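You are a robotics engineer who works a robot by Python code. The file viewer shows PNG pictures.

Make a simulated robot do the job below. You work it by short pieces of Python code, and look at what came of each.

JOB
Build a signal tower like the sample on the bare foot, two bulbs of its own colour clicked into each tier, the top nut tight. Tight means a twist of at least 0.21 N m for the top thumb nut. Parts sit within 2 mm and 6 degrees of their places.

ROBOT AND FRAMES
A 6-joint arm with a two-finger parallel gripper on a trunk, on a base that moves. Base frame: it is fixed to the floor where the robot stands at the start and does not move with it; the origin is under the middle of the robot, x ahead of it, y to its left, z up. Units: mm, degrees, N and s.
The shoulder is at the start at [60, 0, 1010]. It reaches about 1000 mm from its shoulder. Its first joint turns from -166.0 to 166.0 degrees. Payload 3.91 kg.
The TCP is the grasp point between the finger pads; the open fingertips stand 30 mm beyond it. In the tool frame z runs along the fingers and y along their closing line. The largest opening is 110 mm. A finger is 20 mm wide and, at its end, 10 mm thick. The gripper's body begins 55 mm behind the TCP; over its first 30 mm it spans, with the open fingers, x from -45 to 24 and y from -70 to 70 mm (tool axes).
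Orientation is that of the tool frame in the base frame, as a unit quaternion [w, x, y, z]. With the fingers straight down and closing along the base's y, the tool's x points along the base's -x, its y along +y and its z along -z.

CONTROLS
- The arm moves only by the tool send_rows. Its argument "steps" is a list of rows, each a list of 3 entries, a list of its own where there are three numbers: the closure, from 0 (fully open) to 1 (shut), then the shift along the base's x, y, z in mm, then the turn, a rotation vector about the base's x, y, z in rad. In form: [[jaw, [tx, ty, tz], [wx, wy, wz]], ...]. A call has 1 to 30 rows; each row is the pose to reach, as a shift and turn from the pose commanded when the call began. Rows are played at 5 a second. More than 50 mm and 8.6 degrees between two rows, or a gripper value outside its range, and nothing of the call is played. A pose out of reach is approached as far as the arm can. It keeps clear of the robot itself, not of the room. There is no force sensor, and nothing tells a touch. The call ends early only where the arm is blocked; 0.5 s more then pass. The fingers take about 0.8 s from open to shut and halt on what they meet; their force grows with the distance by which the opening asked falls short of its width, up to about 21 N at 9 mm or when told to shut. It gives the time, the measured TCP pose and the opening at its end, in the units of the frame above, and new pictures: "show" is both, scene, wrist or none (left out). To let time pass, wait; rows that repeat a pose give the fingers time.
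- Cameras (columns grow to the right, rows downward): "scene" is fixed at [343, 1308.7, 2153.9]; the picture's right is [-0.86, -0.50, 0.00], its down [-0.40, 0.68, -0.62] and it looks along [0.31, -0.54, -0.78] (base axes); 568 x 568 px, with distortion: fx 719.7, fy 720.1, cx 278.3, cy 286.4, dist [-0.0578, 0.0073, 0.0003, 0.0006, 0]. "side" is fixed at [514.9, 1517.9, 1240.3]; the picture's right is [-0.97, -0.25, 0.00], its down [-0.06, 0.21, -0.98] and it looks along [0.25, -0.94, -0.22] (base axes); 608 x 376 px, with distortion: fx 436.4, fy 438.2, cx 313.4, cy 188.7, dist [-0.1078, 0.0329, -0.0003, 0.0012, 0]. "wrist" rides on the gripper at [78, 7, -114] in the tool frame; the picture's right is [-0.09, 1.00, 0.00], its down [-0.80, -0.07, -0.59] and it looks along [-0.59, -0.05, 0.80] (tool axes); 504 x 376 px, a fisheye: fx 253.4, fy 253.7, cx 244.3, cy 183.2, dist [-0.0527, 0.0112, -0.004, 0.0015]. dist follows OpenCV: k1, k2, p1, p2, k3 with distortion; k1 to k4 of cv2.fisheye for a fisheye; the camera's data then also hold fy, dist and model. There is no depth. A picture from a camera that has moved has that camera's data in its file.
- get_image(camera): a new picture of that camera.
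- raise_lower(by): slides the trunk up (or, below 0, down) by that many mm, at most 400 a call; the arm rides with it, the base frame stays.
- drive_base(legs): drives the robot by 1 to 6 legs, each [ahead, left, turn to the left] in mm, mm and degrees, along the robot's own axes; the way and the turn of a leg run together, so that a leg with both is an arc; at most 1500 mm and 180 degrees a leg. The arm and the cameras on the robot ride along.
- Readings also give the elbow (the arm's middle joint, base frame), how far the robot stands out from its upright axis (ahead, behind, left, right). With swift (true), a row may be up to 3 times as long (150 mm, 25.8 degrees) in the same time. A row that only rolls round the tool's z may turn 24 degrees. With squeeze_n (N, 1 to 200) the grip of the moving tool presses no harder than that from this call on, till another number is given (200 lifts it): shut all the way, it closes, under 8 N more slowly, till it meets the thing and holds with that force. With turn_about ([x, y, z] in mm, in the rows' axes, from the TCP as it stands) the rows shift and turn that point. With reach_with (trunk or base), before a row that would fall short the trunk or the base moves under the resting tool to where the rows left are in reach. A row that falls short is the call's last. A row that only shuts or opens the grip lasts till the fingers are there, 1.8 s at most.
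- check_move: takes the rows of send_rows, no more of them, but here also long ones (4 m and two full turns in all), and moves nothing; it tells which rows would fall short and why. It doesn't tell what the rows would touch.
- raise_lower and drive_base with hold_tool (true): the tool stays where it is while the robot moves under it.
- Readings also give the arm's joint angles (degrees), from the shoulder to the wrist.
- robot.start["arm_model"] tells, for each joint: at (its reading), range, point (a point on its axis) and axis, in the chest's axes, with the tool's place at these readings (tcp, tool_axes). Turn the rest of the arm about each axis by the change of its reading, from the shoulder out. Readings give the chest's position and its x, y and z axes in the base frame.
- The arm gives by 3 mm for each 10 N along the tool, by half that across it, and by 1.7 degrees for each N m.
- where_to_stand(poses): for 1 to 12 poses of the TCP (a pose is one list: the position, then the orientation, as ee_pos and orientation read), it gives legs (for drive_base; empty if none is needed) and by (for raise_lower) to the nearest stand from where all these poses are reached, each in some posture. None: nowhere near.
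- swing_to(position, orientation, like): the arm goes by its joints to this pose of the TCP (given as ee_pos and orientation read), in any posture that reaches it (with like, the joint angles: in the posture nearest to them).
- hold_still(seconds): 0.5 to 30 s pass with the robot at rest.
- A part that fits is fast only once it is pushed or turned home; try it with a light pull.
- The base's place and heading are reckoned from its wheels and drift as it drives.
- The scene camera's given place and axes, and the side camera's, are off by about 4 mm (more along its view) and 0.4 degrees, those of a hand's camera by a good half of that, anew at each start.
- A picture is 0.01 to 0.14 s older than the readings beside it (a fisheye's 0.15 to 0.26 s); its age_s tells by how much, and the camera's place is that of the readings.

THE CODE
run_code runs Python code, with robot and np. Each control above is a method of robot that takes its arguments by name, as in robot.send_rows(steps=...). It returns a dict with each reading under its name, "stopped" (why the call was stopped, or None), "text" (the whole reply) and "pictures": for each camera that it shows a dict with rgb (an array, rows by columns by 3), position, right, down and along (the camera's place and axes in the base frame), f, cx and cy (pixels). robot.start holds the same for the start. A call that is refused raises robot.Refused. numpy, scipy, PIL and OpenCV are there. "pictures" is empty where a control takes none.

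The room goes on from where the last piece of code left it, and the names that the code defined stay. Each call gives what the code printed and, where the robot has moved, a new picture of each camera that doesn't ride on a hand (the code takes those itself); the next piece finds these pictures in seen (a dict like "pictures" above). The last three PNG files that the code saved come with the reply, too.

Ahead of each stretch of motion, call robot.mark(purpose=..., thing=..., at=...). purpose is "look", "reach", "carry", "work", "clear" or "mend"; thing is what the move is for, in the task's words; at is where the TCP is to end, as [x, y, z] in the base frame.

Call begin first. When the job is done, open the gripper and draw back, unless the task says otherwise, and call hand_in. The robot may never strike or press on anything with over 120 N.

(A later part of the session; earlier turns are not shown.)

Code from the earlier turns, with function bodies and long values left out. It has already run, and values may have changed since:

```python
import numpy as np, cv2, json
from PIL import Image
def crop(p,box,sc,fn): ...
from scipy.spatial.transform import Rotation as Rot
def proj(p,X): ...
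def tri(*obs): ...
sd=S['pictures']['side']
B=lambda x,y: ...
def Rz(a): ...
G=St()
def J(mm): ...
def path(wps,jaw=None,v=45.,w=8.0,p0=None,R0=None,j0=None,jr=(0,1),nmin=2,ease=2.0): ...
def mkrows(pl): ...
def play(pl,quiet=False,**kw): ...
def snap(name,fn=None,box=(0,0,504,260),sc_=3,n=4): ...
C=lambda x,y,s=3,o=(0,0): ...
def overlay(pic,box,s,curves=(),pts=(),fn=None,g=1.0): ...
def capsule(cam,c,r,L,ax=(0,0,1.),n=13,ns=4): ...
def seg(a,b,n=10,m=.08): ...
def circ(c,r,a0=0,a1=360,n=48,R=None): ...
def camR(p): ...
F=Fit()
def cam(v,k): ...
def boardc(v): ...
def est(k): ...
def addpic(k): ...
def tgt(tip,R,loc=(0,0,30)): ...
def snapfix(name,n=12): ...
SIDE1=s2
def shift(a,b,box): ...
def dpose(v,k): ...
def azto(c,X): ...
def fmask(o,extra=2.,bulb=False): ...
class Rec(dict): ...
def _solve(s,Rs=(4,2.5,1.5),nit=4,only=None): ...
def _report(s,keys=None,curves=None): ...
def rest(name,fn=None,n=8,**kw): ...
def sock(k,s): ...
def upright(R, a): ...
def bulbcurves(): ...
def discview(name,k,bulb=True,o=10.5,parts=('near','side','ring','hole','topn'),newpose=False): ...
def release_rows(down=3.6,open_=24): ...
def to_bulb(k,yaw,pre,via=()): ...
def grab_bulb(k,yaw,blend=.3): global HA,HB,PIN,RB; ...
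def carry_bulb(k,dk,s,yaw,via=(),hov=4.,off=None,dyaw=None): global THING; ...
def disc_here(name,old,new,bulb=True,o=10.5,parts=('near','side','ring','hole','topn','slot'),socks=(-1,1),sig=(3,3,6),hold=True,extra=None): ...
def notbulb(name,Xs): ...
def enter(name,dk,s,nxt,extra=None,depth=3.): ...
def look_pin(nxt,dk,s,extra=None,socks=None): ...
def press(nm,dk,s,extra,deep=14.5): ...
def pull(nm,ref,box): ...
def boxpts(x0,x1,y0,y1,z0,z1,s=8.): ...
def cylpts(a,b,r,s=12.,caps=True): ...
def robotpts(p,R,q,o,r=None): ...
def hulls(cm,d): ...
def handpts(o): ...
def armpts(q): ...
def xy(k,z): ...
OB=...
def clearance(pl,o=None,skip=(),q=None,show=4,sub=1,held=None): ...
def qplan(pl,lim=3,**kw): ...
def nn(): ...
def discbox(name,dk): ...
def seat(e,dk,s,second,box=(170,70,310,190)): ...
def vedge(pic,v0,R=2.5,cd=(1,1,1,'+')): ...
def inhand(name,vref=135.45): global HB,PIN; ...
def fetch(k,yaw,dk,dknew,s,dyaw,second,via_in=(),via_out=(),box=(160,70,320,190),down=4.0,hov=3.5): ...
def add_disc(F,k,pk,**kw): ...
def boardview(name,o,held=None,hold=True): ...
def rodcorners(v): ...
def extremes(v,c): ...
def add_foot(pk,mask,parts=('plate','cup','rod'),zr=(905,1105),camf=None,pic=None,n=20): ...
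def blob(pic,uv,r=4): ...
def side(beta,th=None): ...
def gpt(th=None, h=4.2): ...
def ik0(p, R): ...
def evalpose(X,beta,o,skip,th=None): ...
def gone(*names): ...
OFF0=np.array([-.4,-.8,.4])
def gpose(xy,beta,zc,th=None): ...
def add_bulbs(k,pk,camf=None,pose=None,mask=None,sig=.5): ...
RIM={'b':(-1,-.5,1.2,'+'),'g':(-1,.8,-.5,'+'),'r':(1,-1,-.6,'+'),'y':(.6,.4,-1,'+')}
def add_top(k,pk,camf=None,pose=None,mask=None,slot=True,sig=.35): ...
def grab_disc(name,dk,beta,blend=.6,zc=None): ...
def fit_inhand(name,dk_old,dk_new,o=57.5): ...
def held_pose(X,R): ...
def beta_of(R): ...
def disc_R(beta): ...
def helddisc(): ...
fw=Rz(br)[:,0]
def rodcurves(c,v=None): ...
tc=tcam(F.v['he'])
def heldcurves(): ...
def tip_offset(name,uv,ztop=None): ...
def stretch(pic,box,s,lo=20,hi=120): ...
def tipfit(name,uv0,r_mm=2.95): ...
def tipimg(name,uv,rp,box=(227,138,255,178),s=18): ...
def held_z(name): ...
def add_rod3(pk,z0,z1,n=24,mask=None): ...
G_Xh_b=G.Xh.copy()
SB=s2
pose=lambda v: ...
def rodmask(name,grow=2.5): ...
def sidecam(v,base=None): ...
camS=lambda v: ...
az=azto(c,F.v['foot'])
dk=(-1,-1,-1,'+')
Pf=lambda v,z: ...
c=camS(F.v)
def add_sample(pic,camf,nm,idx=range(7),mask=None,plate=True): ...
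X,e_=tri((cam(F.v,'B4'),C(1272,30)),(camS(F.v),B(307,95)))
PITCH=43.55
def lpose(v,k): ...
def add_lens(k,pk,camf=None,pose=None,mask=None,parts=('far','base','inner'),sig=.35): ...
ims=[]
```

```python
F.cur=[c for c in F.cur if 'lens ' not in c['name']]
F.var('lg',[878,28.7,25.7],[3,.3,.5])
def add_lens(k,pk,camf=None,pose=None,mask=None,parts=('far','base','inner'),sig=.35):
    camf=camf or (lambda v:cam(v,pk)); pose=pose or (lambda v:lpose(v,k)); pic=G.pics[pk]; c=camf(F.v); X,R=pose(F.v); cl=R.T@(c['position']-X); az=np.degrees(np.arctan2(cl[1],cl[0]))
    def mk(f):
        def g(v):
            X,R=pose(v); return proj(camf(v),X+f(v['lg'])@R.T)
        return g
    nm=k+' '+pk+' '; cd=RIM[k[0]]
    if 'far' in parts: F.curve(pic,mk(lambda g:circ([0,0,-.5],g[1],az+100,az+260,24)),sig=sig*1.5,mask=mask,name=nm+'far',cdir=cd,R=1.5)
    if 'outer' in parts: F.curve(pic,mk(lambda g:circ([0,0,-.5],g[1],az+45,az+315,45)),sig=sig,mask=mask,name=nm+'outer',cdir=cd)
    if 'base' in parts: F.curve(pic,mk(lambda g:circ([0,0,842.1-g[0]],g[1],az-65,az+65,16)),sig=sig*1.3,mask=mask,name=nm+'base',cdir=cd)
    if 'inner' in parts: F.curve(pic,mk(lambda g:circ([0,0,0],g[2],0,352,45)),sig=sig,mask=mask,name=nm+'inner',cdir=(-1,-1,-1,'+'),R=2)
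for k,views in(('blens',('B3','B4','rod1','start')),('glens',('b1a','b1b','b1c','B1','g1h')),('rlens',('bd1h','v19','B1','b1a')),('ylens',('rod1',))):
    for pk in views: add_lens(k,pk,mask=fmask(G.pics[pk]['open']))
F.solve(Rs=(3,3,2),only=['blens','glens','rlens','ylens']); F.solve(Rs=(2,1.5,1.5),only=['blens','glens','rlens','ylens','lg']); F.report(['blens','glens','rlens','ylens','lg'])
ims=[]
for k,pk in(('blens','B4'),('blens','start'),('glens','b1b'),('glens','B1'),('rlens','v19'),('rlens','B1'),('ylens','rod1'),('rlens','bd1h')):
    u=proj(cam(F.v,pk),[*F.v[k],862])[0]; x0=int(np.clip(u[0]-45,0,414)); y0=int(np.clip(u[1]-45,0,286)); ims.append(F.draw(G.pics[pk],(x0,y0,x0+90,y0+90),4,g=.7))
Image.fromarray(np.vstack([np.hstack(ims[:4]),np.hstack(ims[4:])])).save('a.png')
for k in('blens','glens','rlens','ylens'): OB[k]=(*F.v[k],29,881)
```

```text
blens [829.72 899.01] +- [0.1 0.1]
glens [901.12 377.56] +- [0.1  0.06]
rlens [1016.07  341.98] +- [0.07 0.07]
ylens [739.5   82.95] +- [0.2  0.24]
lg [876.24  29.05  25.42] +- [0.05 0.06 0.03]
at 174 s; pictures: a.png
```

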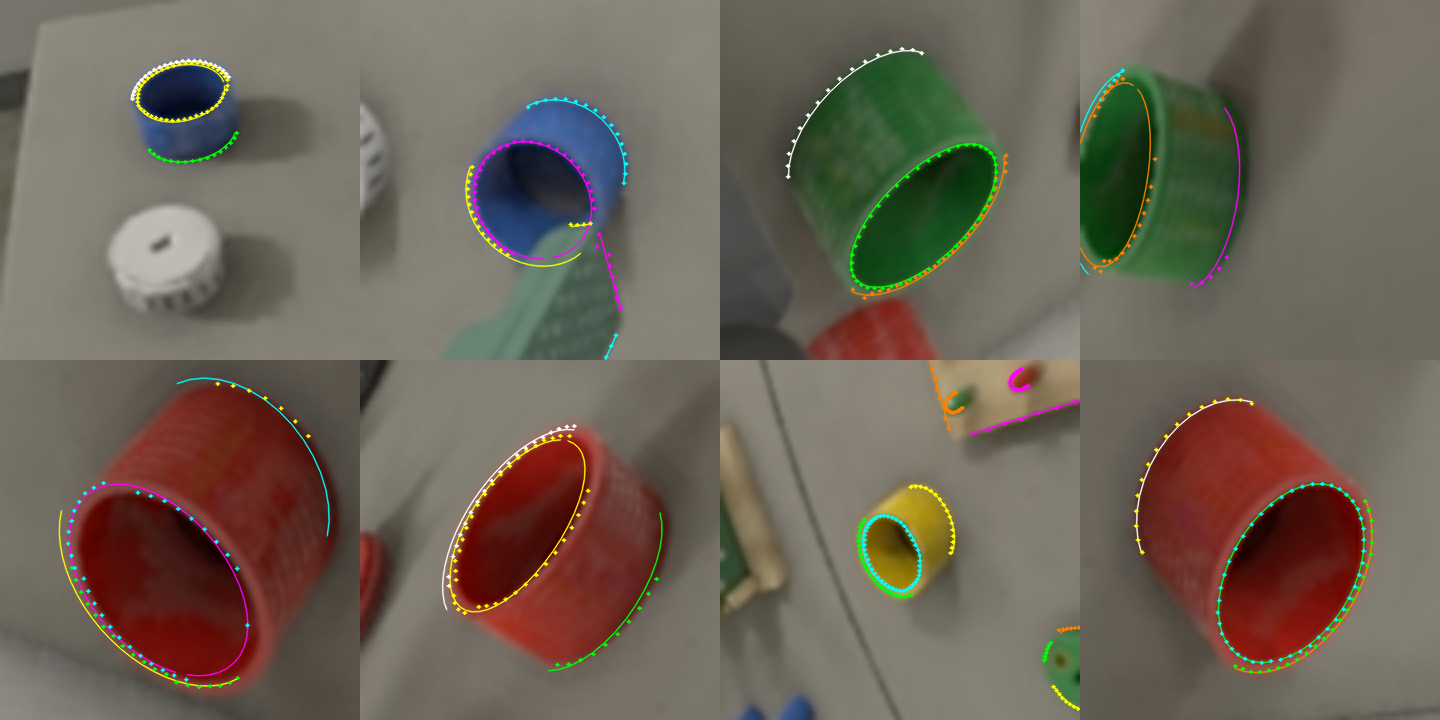

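```python
F.cur=[c for c in F.cur if 'lens ' not in c['name']]
F.var('lg',[877.5,28.8,25.6],[1.5,.3,.3])
ZL=853.; BL=95.
pg,Rg=gpose(F.v['blens'],BL,ZL); p=G.p.copy(); hov=pg-OFF0+[0,0,34]
pl=path([(p-fw*38+[-12,0,14],None),(p+[-85,-25,35],side(78)),((706,570,965),side(85)),((765,740,960),side(92)),(hov+[0,-25,14],Rg),(hov,Rg)],jaw=J(78))
qplan(pl,show=8)
robot.mark(purpose='reach',thing='blue lens',at=list(pg))
print(robot.check_move(steps=mkrows(pl))['text'])
```

```text
n 15 q [-35.  37.  88.  43.  47.  35.] [ 24.  51. 112.  65.  68.  58.] ikerr 0.0 dq [7. 4. 6. 4. 3. 4.]
  clear [('fork-rod', -4, 6), ('finger-stack', 7, 0), ('finger-stackb', 10, 2), ('finger-blens', 11, 14), ('wrist-rod', 13, 7), ('finger-rod', 22, 2), ('body-rod', 22, 4), ('camera-rod', 27, 0)]
Traceback (most recent call last):
  File "code80", line 7, in <module>
    qplan(pl,show=8)
    ~~~~~^^^^^^^^^^^
  File "code39", line 52, in qplan
    if bad: raise RuntimeError(str(bad))
            ^^^^^^^^^^^^^^^^^^^^^^^^^^^^
RuntimeError: [(('fork', 'rod'), (np.float64(-4.490115970484281), 6))]
at 174 s; pictures: none, as the robot has not moved
```

```python
cands={
'front':[(p-fw*45+[-8,0,14],None),(p+[-100,-25,35],side(76)),((665,570,965),side(78)),((705,730,960),side(82)),(hov+[-15,-25,14],side(90)),(hov,Rg)],
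'front2':[(p-fw*45+[-8,0,14],None),(p+[-100,-25,35],side(74)),((680,570,965),side(68)),((725,730,960),side(70)),(hov+[-15,-25,14],side(85)),(hov,Rg)],
'back':[(p-fw*45+[8,0,25],None),(p+[90,-35,50],side(82)),((925,560,990),side(88)),((915,740,970),side(92)),(hov+[15,-25,14],Rg),(hov,Rg)],
'over':[(p+[0,-5,100],None),(p+[0,-5,235],None),((810,600,1200),side(85)),((820,770,1120),side(92)),(hov+[0,-15,30],Rg),(hov,Rg)]}
for k,wp in cands.items():
    print(k); pl=path(wp,jaw=J(78),v=40); clearance(pl,show=7)
```

```text
front
n 18 q [-35.  34.  88.  43.  44.  31.] [ 27.  51. 120.  73.  69.  58.] ikerr 0.0 dq [8. 3. 6. 5. 3. 4.]
  clear [('finger-stack', 6, 0), ('finger-blens', 11, 17), ('finger-stackb', 11, 2), ('camera-rod', 26, 0), ('finger-rod', 26, 2), ('body-rod', 36, 0), ('fork-rod', 41, 9)]
front2
n 18 q [-35.  34.  88.  43.  39.  33.] [ 27.  51. 122.  82.  69.  58.] ikerr 0.0 dq [8. 4. 7. 6. 4. 4.]
  clear [('finger-stack', 6, 0), ('finger-blens', 11, 17), ('finger-stackb', 11, 2), ('camera-rod', 26, 0), ('finger-rod', 26, 2), ('body-rod', 36, 0), ('finger-buzzer', 43, 13)]
back
n 18 q [-35.  48.  73.  42.  47.  42.] [20. 51. 91. 65. 77. 62.] ikerr 0.0 dq [4. 2. 6. 3. 4. 4.]
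  clear [('finger-stack', 5, 0), ('finger-stackb', 11, 2), ('finger-blens', 11, 17), ('finger-rod', 14, 2), ('camera-rod', 25, 0), ('body-rod', 35, 0), ('finger-table', 46, 17)]
over
n 22 q [-35.  17.  84.  41.  47.  42.] [16. 51. 92. 65. 89. 78.] ikerr 0.0 dq [5. 5. 3. 3. 4. 4.]
  clear [('finger-stack', 6, 0), ('finger-blens', 11, 21), ('finger-stackb', 13, 0), ('camera-rod', 15, 0), ('body-rod', 26, 0), ('finger-rod', 28, 3), ('finger-table', 46, 21)]
at 174 s; pictures: none, as the robot has not moved
```

```python
pl=path(cands['front'],jaw=J(80),v=42,jr=(0,.3)); qplan(pl,show=4)
robot.mark(purpose='reach',thing='blue lens',at=list(pg)); play(pl)
pic=rest('L1','a.png')
F.var('blens1',F.v['blens'],[4,4]); add_lens('blens1','L1',mask=fmask(80),parts=('outer','inner'))
F.solve(Rs=(6,4,3),only=['blens1']); F.solve(Rs=(2,1.5,1.5),only=['blens1','d_L1','lg']); F.report(['blens1','d_L1','lg'],curves='blens1')
Image.fromarray(np.hstack([overlay(pic,(185,105,300,225),6,g=.6),F.draw(pic,(185,105,300,225),6,g=.6)])).save('b.png')
```

```text
n 17 q [-35.  34.  88.  43.  44.  31.] [ 27.  51. 121.  73.  69.  58.] ikerr 0.0 dq [8. 4. 6. 5. 3. 4.]
  clear [('finger-stack', 7, 0), ('finger-stackb', 12, 2), ('finger-blens', 12, 16), ('finger-rod', 26, 2)]
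t 178.8 stop None pos [832.3 885.7 917.1] err [ 1.  -0.5  2. ] rot [-0.36  0.19 -0.11] open 80.0 q [-34.3, 50.8, 0.0, 88.5, 64.1, 47.4, 58.2] chest [352.6, 618.5, 1099.7]
blens1 [830.27 898.82] +- [0.51 0.54]
d_L1 [-0.01  0.    0.08 -0.   -0.02 -0.  ] +- [0.5  0.5  0.49 0.1  0.1  0.1 ]
lg [876.8   28.75  25.47] +- [1.06 0.17 0.15]
   blens1 L1 outer 45 mean 0.00 rms 0.14
   blens1 L1 inner 39 mean -0.09 rms 0.39
at 179 s; pictures: scene, side, a.png, b.png
```

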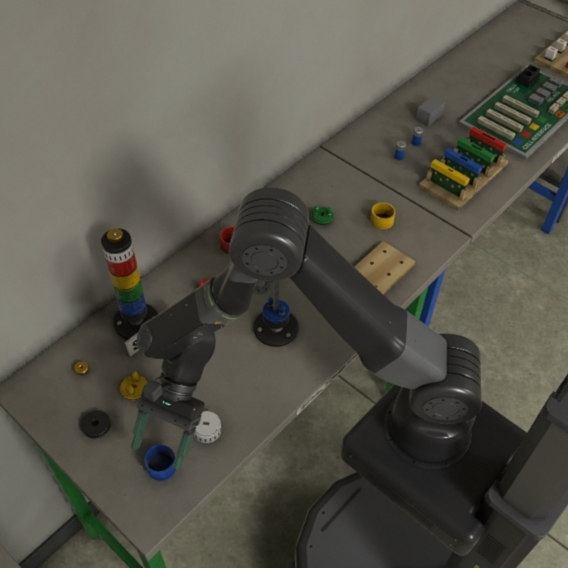

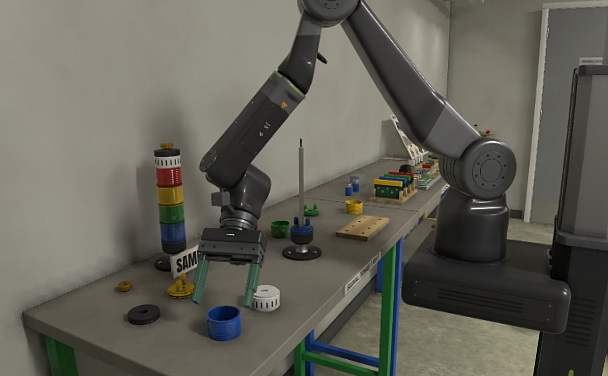

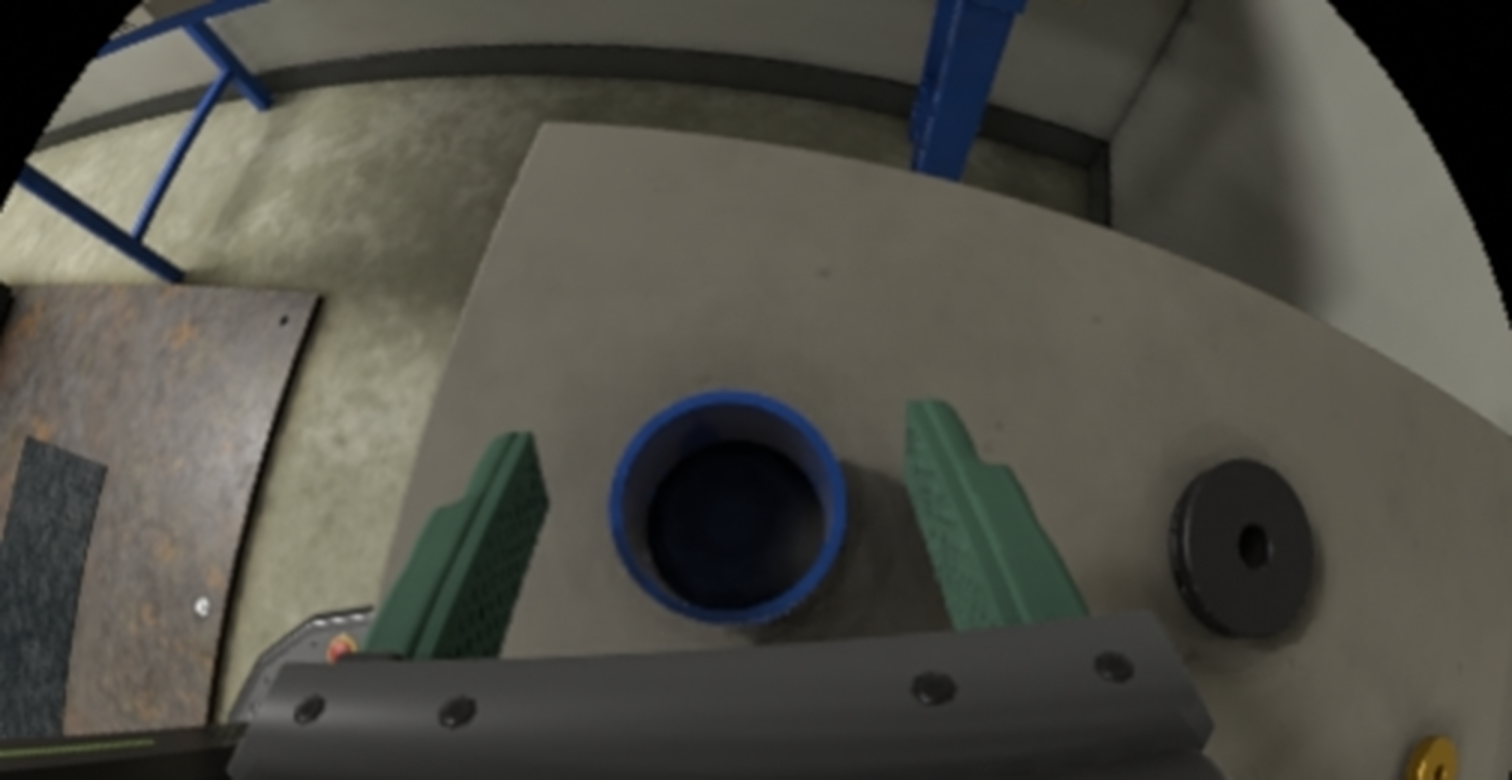

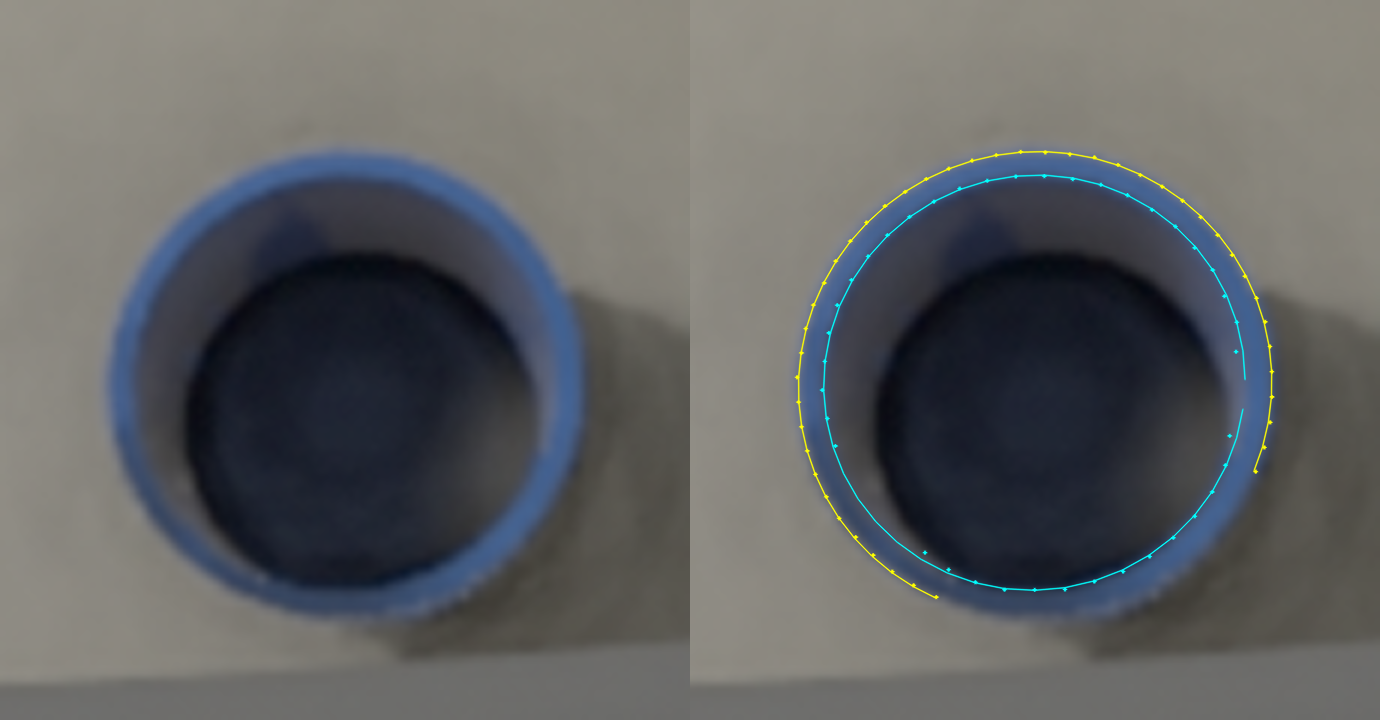

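```python
def add_lens_bottom(k,pk,camf=None,pose=None,mask=None,cd=(-1,-1,-1,'+')):
    camf=camf or (lambda v:cam(v,pk)); pose=pose or (lambda v:lpose(v,k)); c=camf(F.v); X,R=pose(F.v); cl=R.T@(c['position']-X); az=np.degrees(np.arctan2(cl[1],cl[0]))
    def g(v):
        X,R=pose(v); return proj(camf(v),X+circ([0,0,841.7-v['lg'][0]],v['lg'][2],az+80,az+280,24)@R.T)
    F.curve(G.pics[pk],g,sig=.4,mask=mask,name=k+' '+pk+' bottom',cdir=cd,R=3)
add_lens_bottom('blens1','L1'); F.solve(Rs=(3,2,1.5),only=['blens1','d_L1','lg']); F.report(['blens1','d_L1','lg'],curves='blens1')
def grab_lens(name,k,beta):
    ph,Rh=est(name); pg,Rg=gpose(F.v[k],beta,ZL); off=OFF0+.6*(ph-G.p-OFF0); off[2]=(ph-G.p)[2]
    pc=pg-off; Rc=Rg@Rh.T@G.R
    pl=path([(pc+[0,0,14],Rc),(pc,Rc)],jaw=J(68),v=14); pl+=[(J(50),pc,Rc),(1.,pc,Rc)]; play(pl)
def lens_inhand(name,k,new):
    snap(name,n=12); addpic(name); F.var(new,F.v[k],[3,3]); m=fmask(57.5,extra=1)
    add_lens(new,name,mask=m,parts=('outer','inner')); add_lens_bottom(new,name,mask=m)
    F.solve(Rs=(4,3,2,1.5),only=['d_'+name,new]); F.report(['d_'+name,new],curves=new)
    c=cam(F.v,name); X,R=lpose(F.v,new); G.Xh=(X-c['tp'])@c['tR']; G.Rh=c['tR'].T; print('in hand',G.Xh.round(2))
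grab_lens('L1','blens1',BL); lens_inhand('L2','blens1','blens2')
Image.fromarray(np.hstack([overlay(G.pics['L2'],(180,95,305,220),6,g=.6),F.draw(G.pics['L2'],(180,95,305,220),6,g=.6)])).save('b.png')
```

```text
blens1 [830.25 898.86] +- [0.51 0.52]
d_L1 [-0.01  0.    0.06 -0.01 -0.01 -0.  ] +- [0.5  0.5  0.48 0.1  0.09 0.1 ]
lg [876.57  28.78  25.5 ] +- [0.36 0.09 0.08]
   blens1 L1 outer 45 mean 0.00 rms 0.14
   blens1 L1 inner 39 mean -0.09 rms 0.39
   blens1 L1 bottom 24 mean 0.01 rms 0.15
t 181.3 stop None pos [831.1 883.2 881.2] err [-0.1 -2.4  1.1] rot [-0.1  -0.01 -0.42] open 56.8 q [-33.4, 55.6, 0.0, 87.8, 68.0, 46.5, 51.9] chest [352.7, 618.5, 1099.7]
d_L2 [-0.01  0.03 -0.26  0.   -0.05 -0.  ] +- [0.49 0.49 0.17 0.09 0.09 0.1 ]
blens2 [830.52 897.88] +- [0.5 0.5]
   blens2 L2 outer 28 mean -0.08 rms 0.22
   blens2 L2 inner 33 mean -0.01 rms 0.37
   blens2 L2 bottom 24 mean -0.01 rms 0.18
in hand [ 7.63  0.11 13.35]
at 181 s; pictures: scene, side, b.png
```

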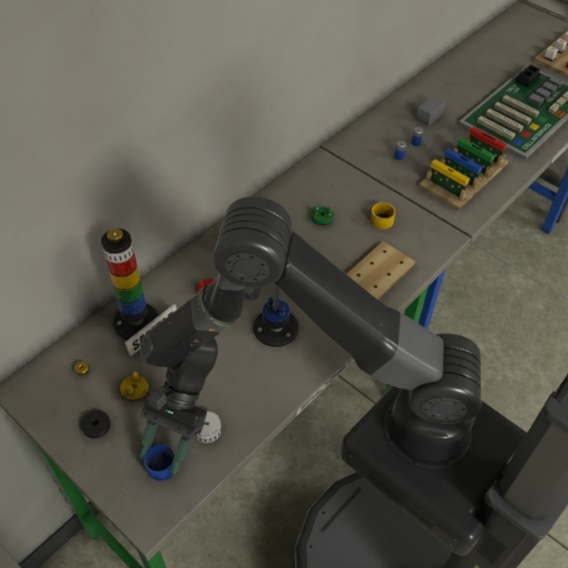

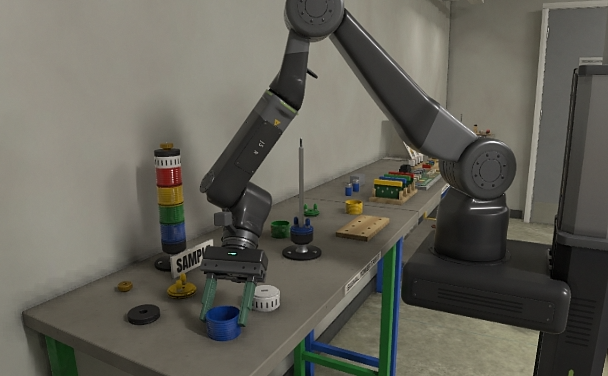

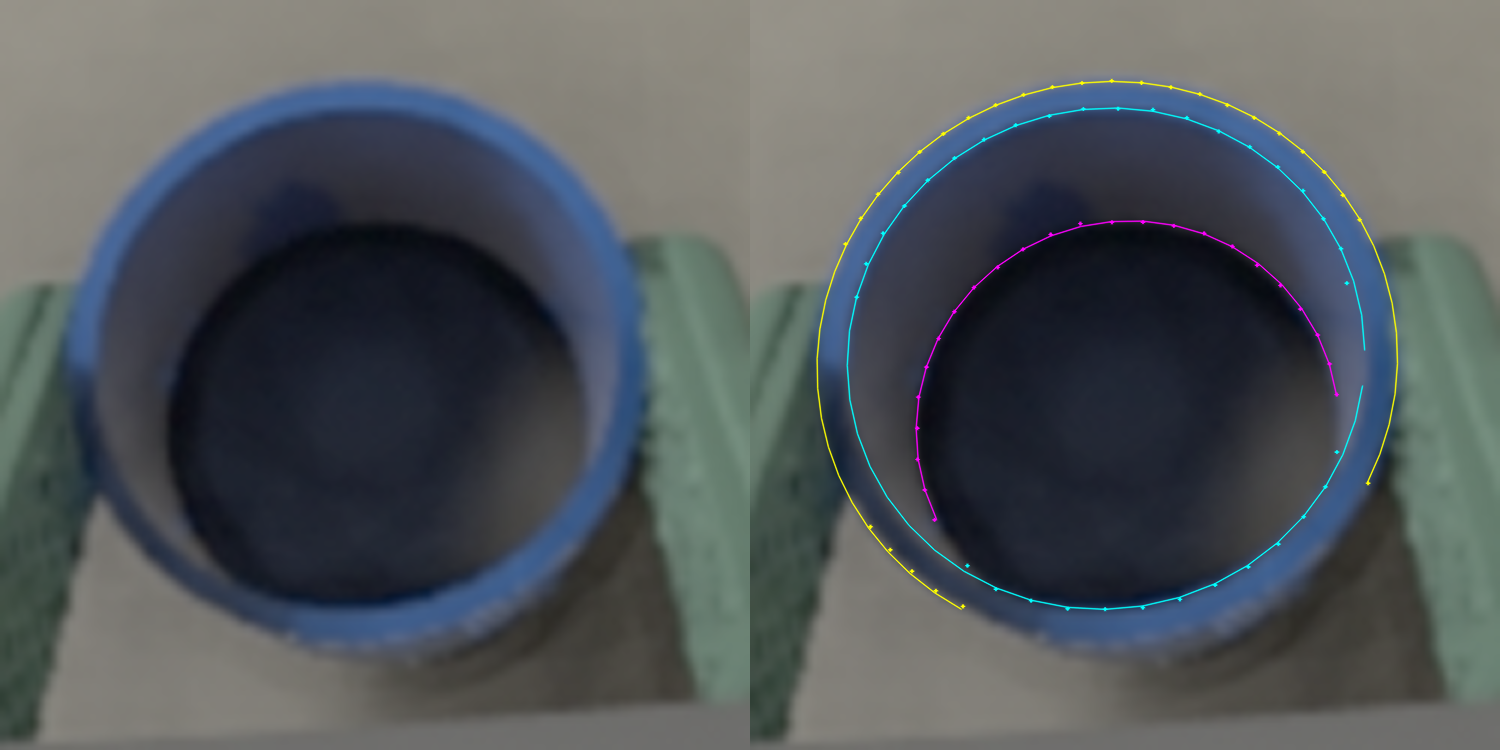

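```python
LH=34.9
b10=G.pics['B10']; AXC=(b10['cp']+b10['cR']@G_Xh_b)[:2]; print('rod axis in command terms',AXC, 'fit',(est('B10')[0]-b10['cp']).round(2))
ROFFR=est('B10')[1]@b10['cR'].T; print(Rot.from_matrix(ROFFR).as_rotvec(degrees=True))
def heldlens(): return G.Xh+cylpts([0,0,-LH],[0,0,0],29,8,caps=False)@G.Rh.T
def lens_cmd(zbot,beta,axis=None):
    R0=Rz(beta-beta_of(G.Rh.T))@G.Rh.T; Rc=ROFFR.T@R0; ax=AXC if axis is None else axis
    return np.array([ax[0],ax[1],zbot+LH-1.0])-Rc@G.Xh,Rc
def lens_down(zbot,beta,zt=1146):
    pt,Rc=lens_cmd(zt,beta); pb,_=lens_cmd(zbot,beta); return pt,pb,Rc
gone('blens'); p=G.p.copy(); pt,pb,Rc=lens_down(917,78)
pl=[(1.,p+[0,0,4],G.R)]+path([(p+[0,0,40],None),((822,790,1090),side(88)),(pt+[4,110,22],side(80)),(pt+[0,10,12],Rc),(pt-[0,0,8],Rc)],p0=p+[0,0,4],ease=1.5)
pl+=path([(pb,Rc)],p0=pl[-1][1],R0=Rc,v=30,ease=2)
qplan(pl,o=57,held=heldlens(),show=8,skip={('held','table'),('held','stackb'),('held','stack')})
```

```text
rod axis in command terms [804.02594398 501.84789354] fit [-1.08 -1.27  0.78]
[-0.22583279  0.02540828 -0.09897375]
n 26 q [-34.  15.  83.  42.  47.  43.] [17. 55. 94. 68. 91. 81.] ikerr 0.0 dq [6. 6. 2. 4. 5. 6.]
  clear [('finger-stackb', 6, 24), ('finger-table', 15, 0), ('finger-stack', 16, 25), ('camera-rod', 17, 23), ('body-buzzer', 19, 0), ('held-rod', 20, 20), ('finger-rod', 21, 17), ('body-rod', 27, 20)]
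at 181 s; pictures: none, as the robot has not moved
```

```python
robot.mark(purpose='carry',thing='blue lens',at=list(pb-[0,0,8])); play(pl)
pic=rest('L3','a.png',n=12)
def rodpose(name,z0,z1):
    F.pr['d_'+name]=(np.zeros(6),np.array([1.5,1.5,.5,.1,.1,.1])); F.v['d_'+name][:2]=[-1.3,-1.3]
    add_rod3(name,z0,z1); F.solve(Rs=(14,10,6,3,2,2),only=['d_'+name]); F.report(['d_'+name],curves='rod3 '+name)
rodpose('L3',985,1035)
def lens_err(name):
    c=cam(F.v,name); bot=c['tp']+c['tR']@(G.Xh-G.Rh[:,2]*LH); print('lens bottom - rod axis',(bot[:2]-F.v['foot']).round(2),'z',bot[2].round(2),'axis',(c['tR']@G.Rh[:,2]).round(4)); return bot
bot=lens_err('L3')
def lenscurves(): return [proj(tc,G.Xh+circ([0,0,z],r_)@G.Rh.T) for z,r_ in((-.5,28.78),(0,25.5),(-LH,25.5))]
c=cam(F.v,'L3')
Image.fromarray(np.hstack([F.draw(pic,(150,0,305,220),4,g=.6),np.vstack([overlay(pic,(180,105,305,215),8,lenscurves()+[proj(c,circ([*F.v['foot'],911.1],25.3))],g=.5)])])).save('b.png')
```

```text
t 187.6 stop None pos [801.8 485.5 956.4] err [ 0.9 -1.9  1.3] rot [-0.16  0.23  0.04] open 56.8 q [16.9, 45.5, 0.0, 92.5, 46.0, 67.2, 43.5] chest [352.5, 615.7, 1099.7]
d_L3 [-1.94  0.01 -0.    0.05 -0.09  0.01] +- [0.06 0.2  0.5  0.1  0.05 0.09]
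   rod3 L3 24 mean 0.04 rms 0.43
   rod3 L3 24 mean -0.01 rms 0.17
   rod3 L3 24 mean 0.01 rms 0.41
lens bottom - rod axis [-0.89 -0.35] z 917.59 axis [ 0.0014 -0.0026  1.    ]
at 188 s; pictures: scene, side, a.png, b.png
```

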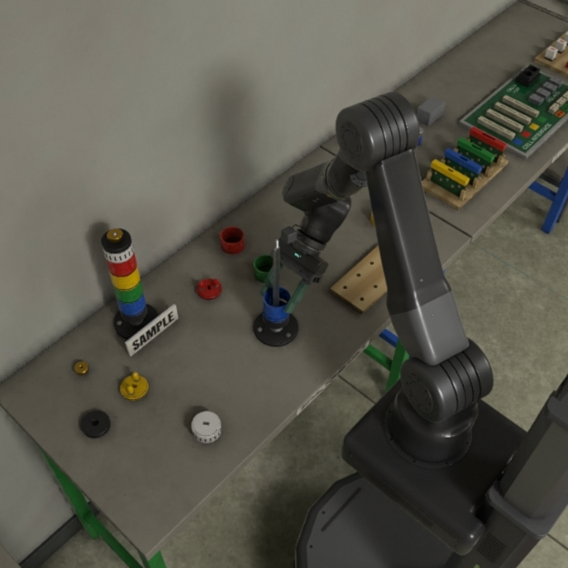

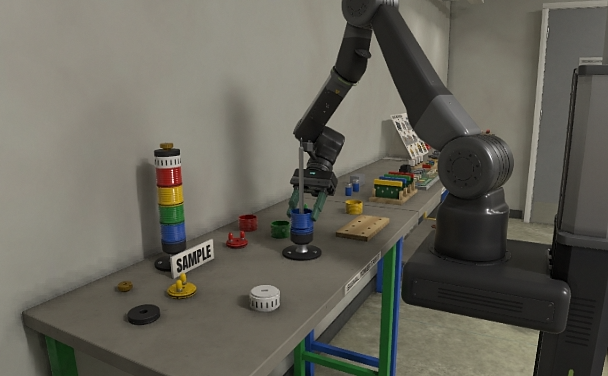

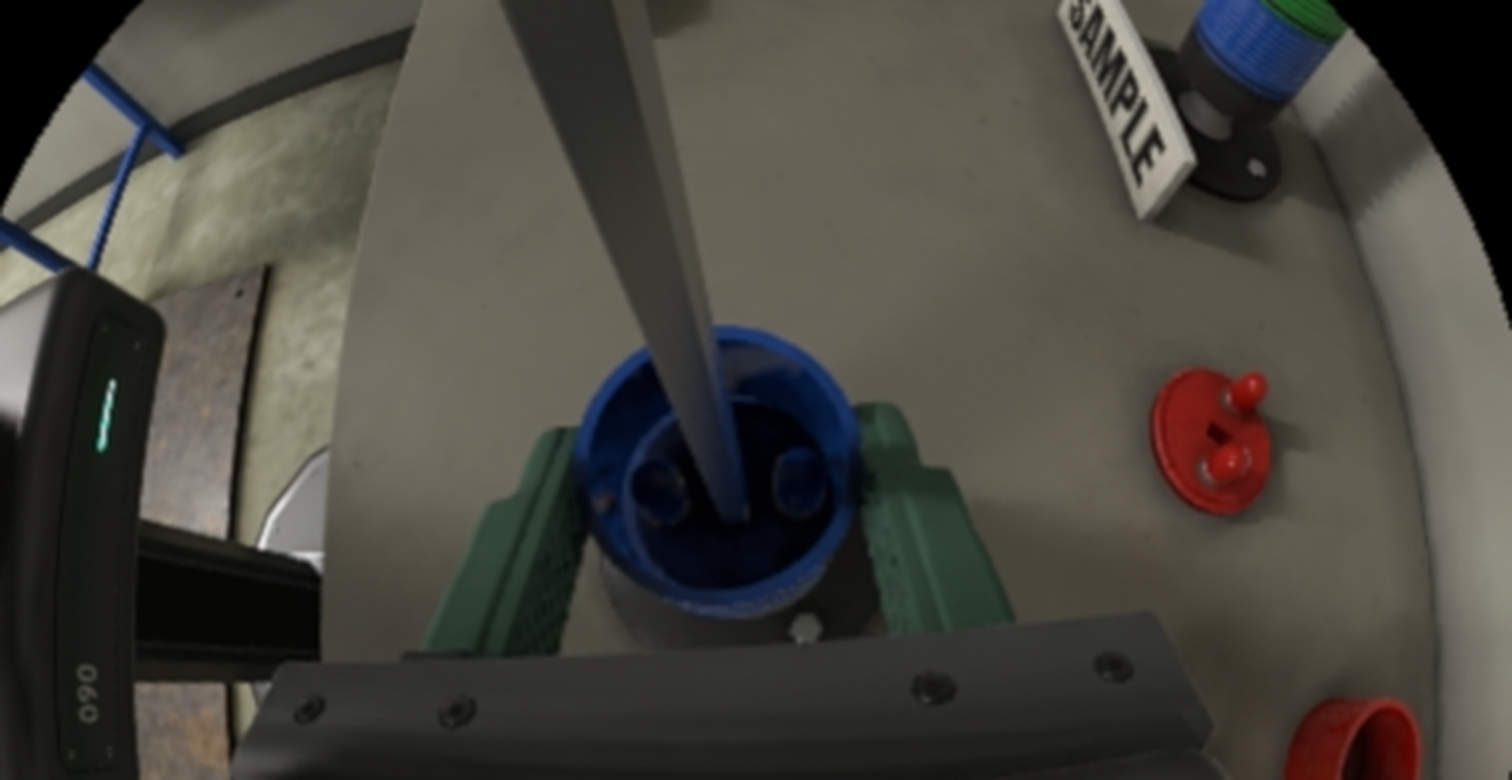

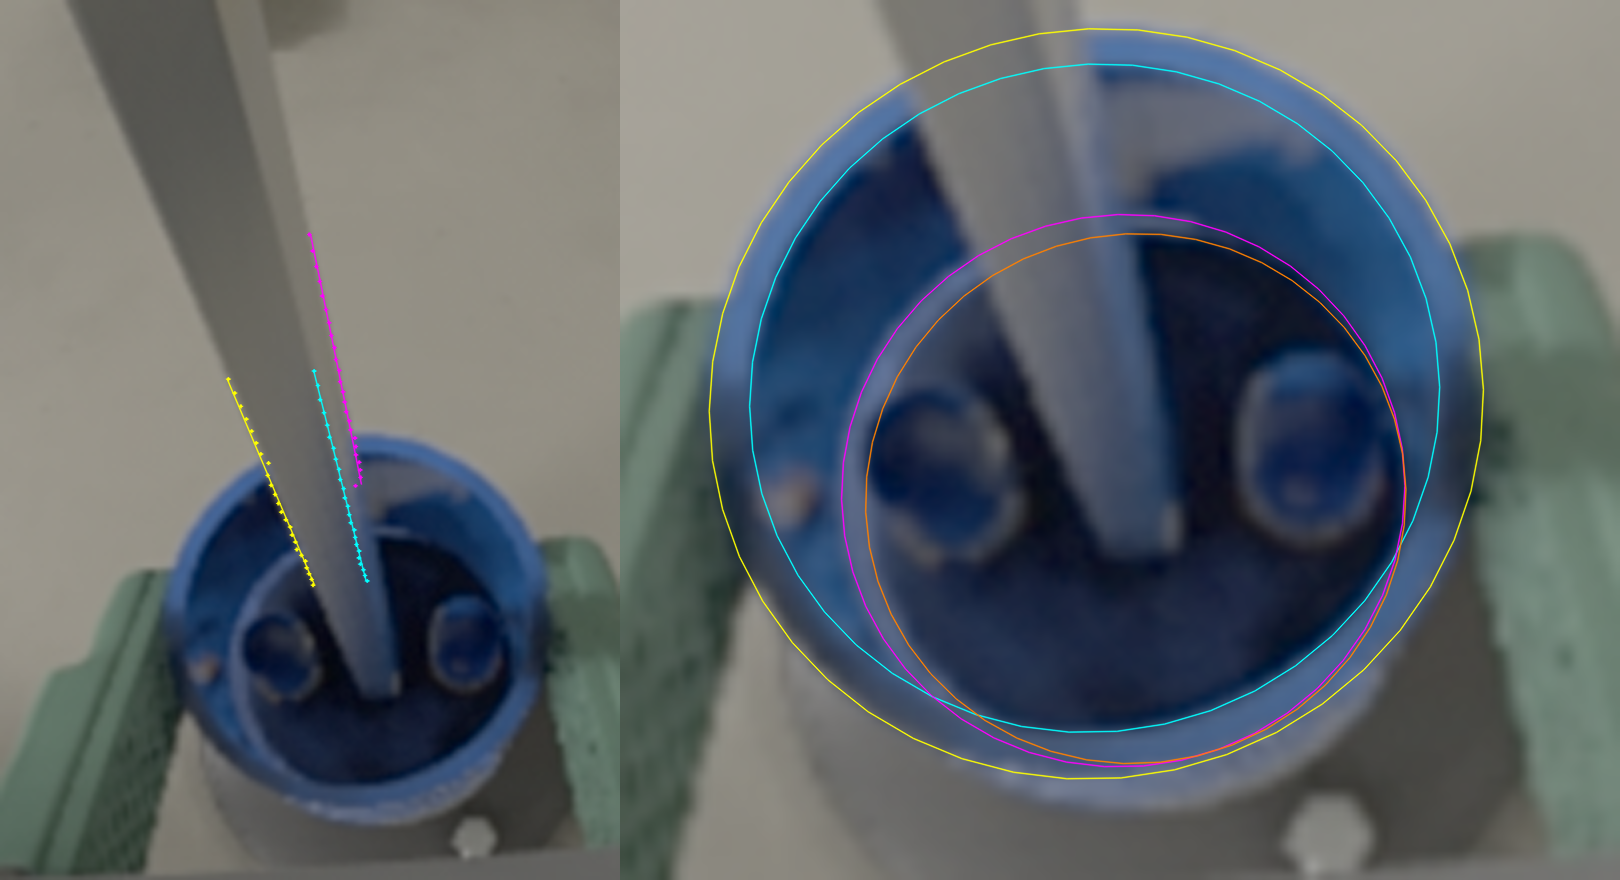

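```python
import inspect
print(F.v['dg'],F.v['lg'],F.v['rod'],F.v['he'])
pic=G.pics['L3']; c=cam(F.v,'L3'); lens_err('L3')
overlay(pic,(130,60,370,260),4,lenscurves(),fn='a.png',g=.8)
print(G.r['ee_pos'],G.p, beta_of(G.R), G.Rh.round(3))
```

```text
(wps, jaw=None, v=45.0, w=8.0, p0=None, R0=None, j0=None, jr=(0, 1), nmin=2, ease=2.0)
[853.88911494  25.30008899  28.8164034    4.1656478    8.80069673  16.33803069   3.91524774   6.57072876   6.4138371    3.30565195] [876.57440156  28.77624802  25.49597859] [  77.64374214    5.96137949    2.95307894 1111.         1133.            2.6       ] [ 1.78894823  2.41427222 -1.2125275  -0.10811052  0.21297985 -0.15410782]
lens bottom - rod axis [-0.89 -0.35] z 917.59 axis [ 0.0014 -0.0026  1.    ]
[801.8, 485.5, 956.4] [800.91017734 487.38463136 955.0841397 ] 78.1213292799752 [[-0.062  0.714  0.698]
 [ 0.997  0.083  0.004]
 [-0.055  0.696 -0.716]]
at 188 s; pictures: a.png
```

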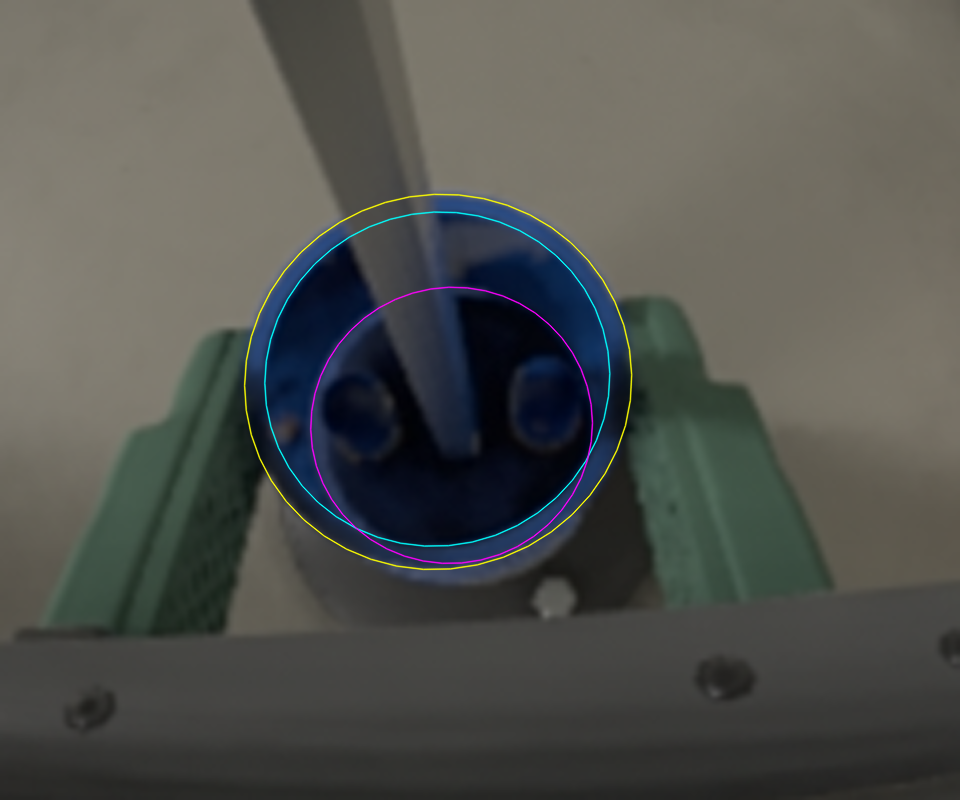

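```python
p1=G.p+[.75,.1,-5.0]
robot.mark(purpose='carry',thing='blue lens',at=[float(x) for x in p1+[0,0,-4]])
play(path([(p1,None)],v=4))
pic=rest('L4',n=12)
rodpose('L4',950,1040); lens_err('L4')
F.draw(pic,(130,0,370,260),3,'a.png')
```

```text
t 188.9 stop None pos [800.5 485.7 951.7] err [-1.2 -1.8  1.6] rot [-0.08  0.29  0.07] open 56.8 q [16.8, 46.2, 0.0, 92.4, 46.2, 66.8, 43.2] chest [352.5, 615.7, 1099.7]
d_L4 [-0.1  -0.11 -0.    0.11 -0.13 -0.01] +- [0.05 0.2  0.5  0.1  0.03 0.09]
   rod3 L4 24 mean 0.04 rms 0.47
   rod3 L4 21 mean 0.05 rms 0.59
   rod3 L4 24 mean 0.08 rms 0.32
lens bottom - rod axis [0.15 0.18] z 912.07 axis [ 0.0021 -0.0033  1.    ]
at 189 s; pictures: scene, side, a.png
```

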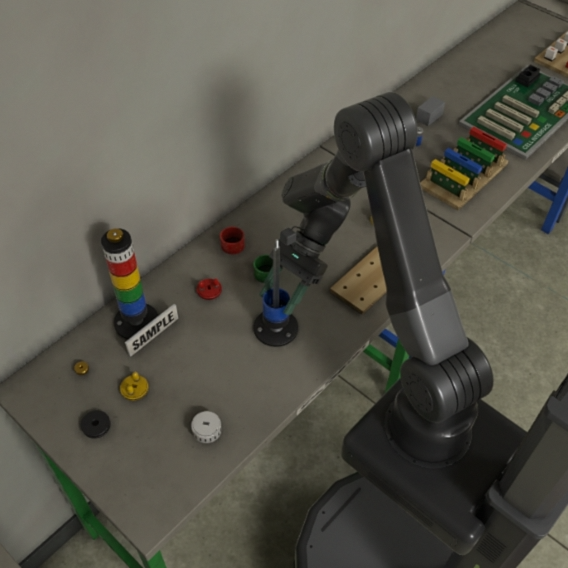

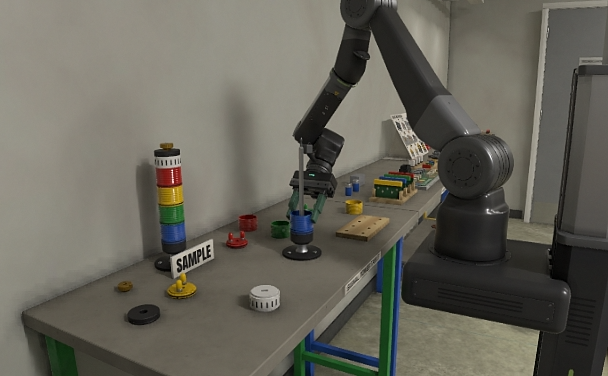

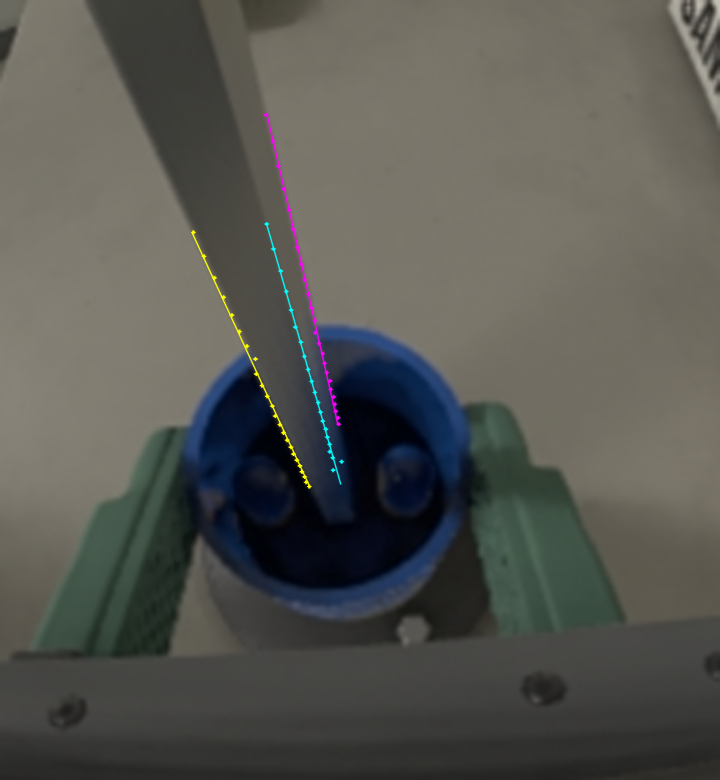

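```python
p1=G.p+[-.2,-.3,-5.0]
play(path([(p1,None)],v=2.5))
pic=rest('L5',n=12)
rodpose('L5',975,1040); lens_err('L5')
overlay(pic,(130,60,370,260),4,lenscurves(),fn='a.png',g=.8)
sd=snapfix('side'); crop(sd,(270,180,340,270),10,'b.png')
```

```text
t 190.3 stop None pos [801.9 484.5 949.4] err [ 0.4 -2.7  4.3] rot [ 0.07 -0.06  0.03] open 56.8 q [16.8, 46.7, 0.0, 92.2, 46.5, 66.7, 42.7] chest [352.1, 616.0, 1099.8]
d_L5 [-0.94  0.63 -0.    0.07 -0.12 -0.06] +- [0.05 0.19 0.5  0.1  0.04 0.09]
   rod3 L5 24 mean -0.06 rms 0.41
   rod3 L5 24 mean 0.06 rms 0.13
   rod3 L5 24 mean -0.12 rms 0.49
lens bottom - rod axis [ 0.92 -0.1 ] z 909.9 axis [-0.0032 -0.0036  1.    ]
at 191 s; pictures: scene, side, a.png, b.png
```

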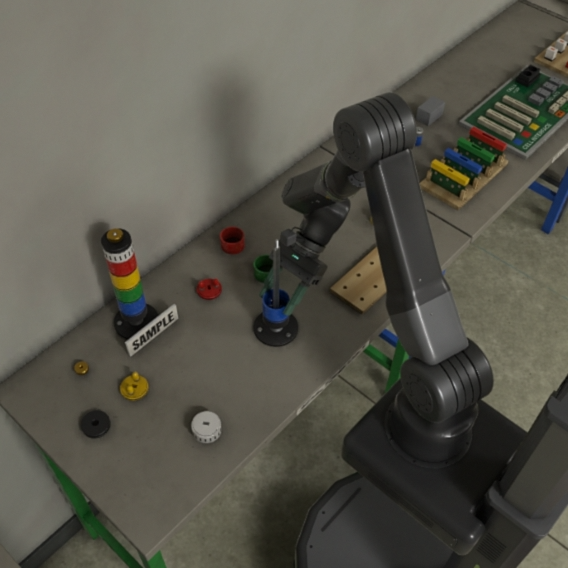

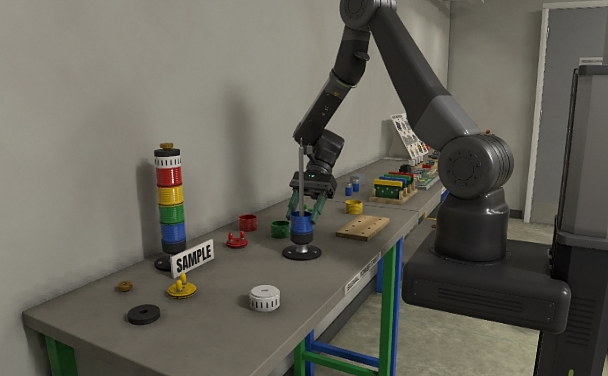

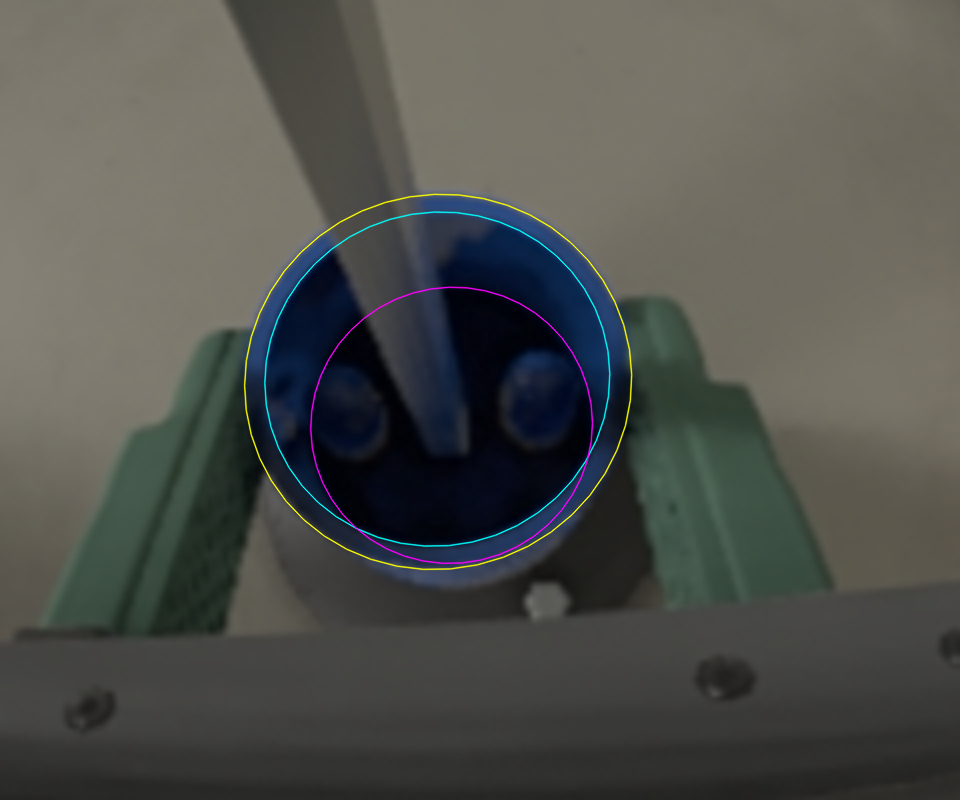

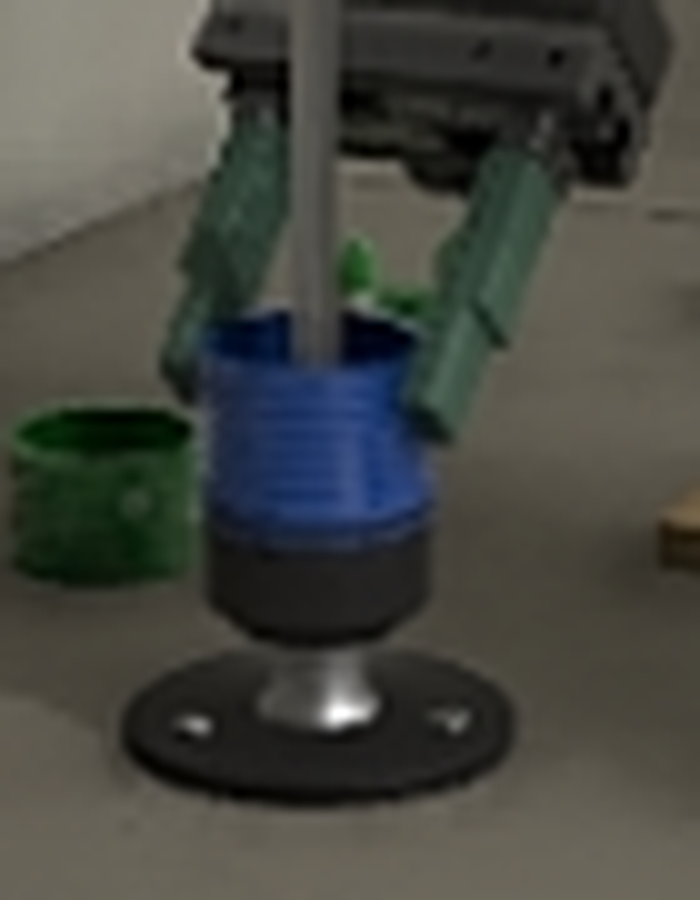

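```python
snap('L5b',n=40); addpic('L5b')
ims=[]
for k in ('L3','L4','L5b'):
    ims.append(overlay(G.pics[k],(185,100,295,220),5,[],g=.5))
Image.fromarray(np.hstack(ims)).save('a.png')
sd=snapfix('side',40)
A_=overlay(sd,(280,195,325,265),12,[],g=.7); B_=overlay(sd,(152,200,197,270),12,[],g=.7)
Image.fromarray(np.hstack([A_,B_])).save('b.png')
print([k for k in F.v if 'disc' in k or 'lens' in k])
```

```text
['bdisc', 'gdisc', 'rdisc', 'ydisc', 'bdisc2', 'gdisc1', 'gdisc2', 'ydisc1', 'ydisc2', 'rdisc1', 'rdisc2', 'bdisc3', 'bdisc4', 'blens', 'glens', 'rlens', 'ylens', 'blens1', 'blens2']
at 191 s; pictures: a.png, b.png
```

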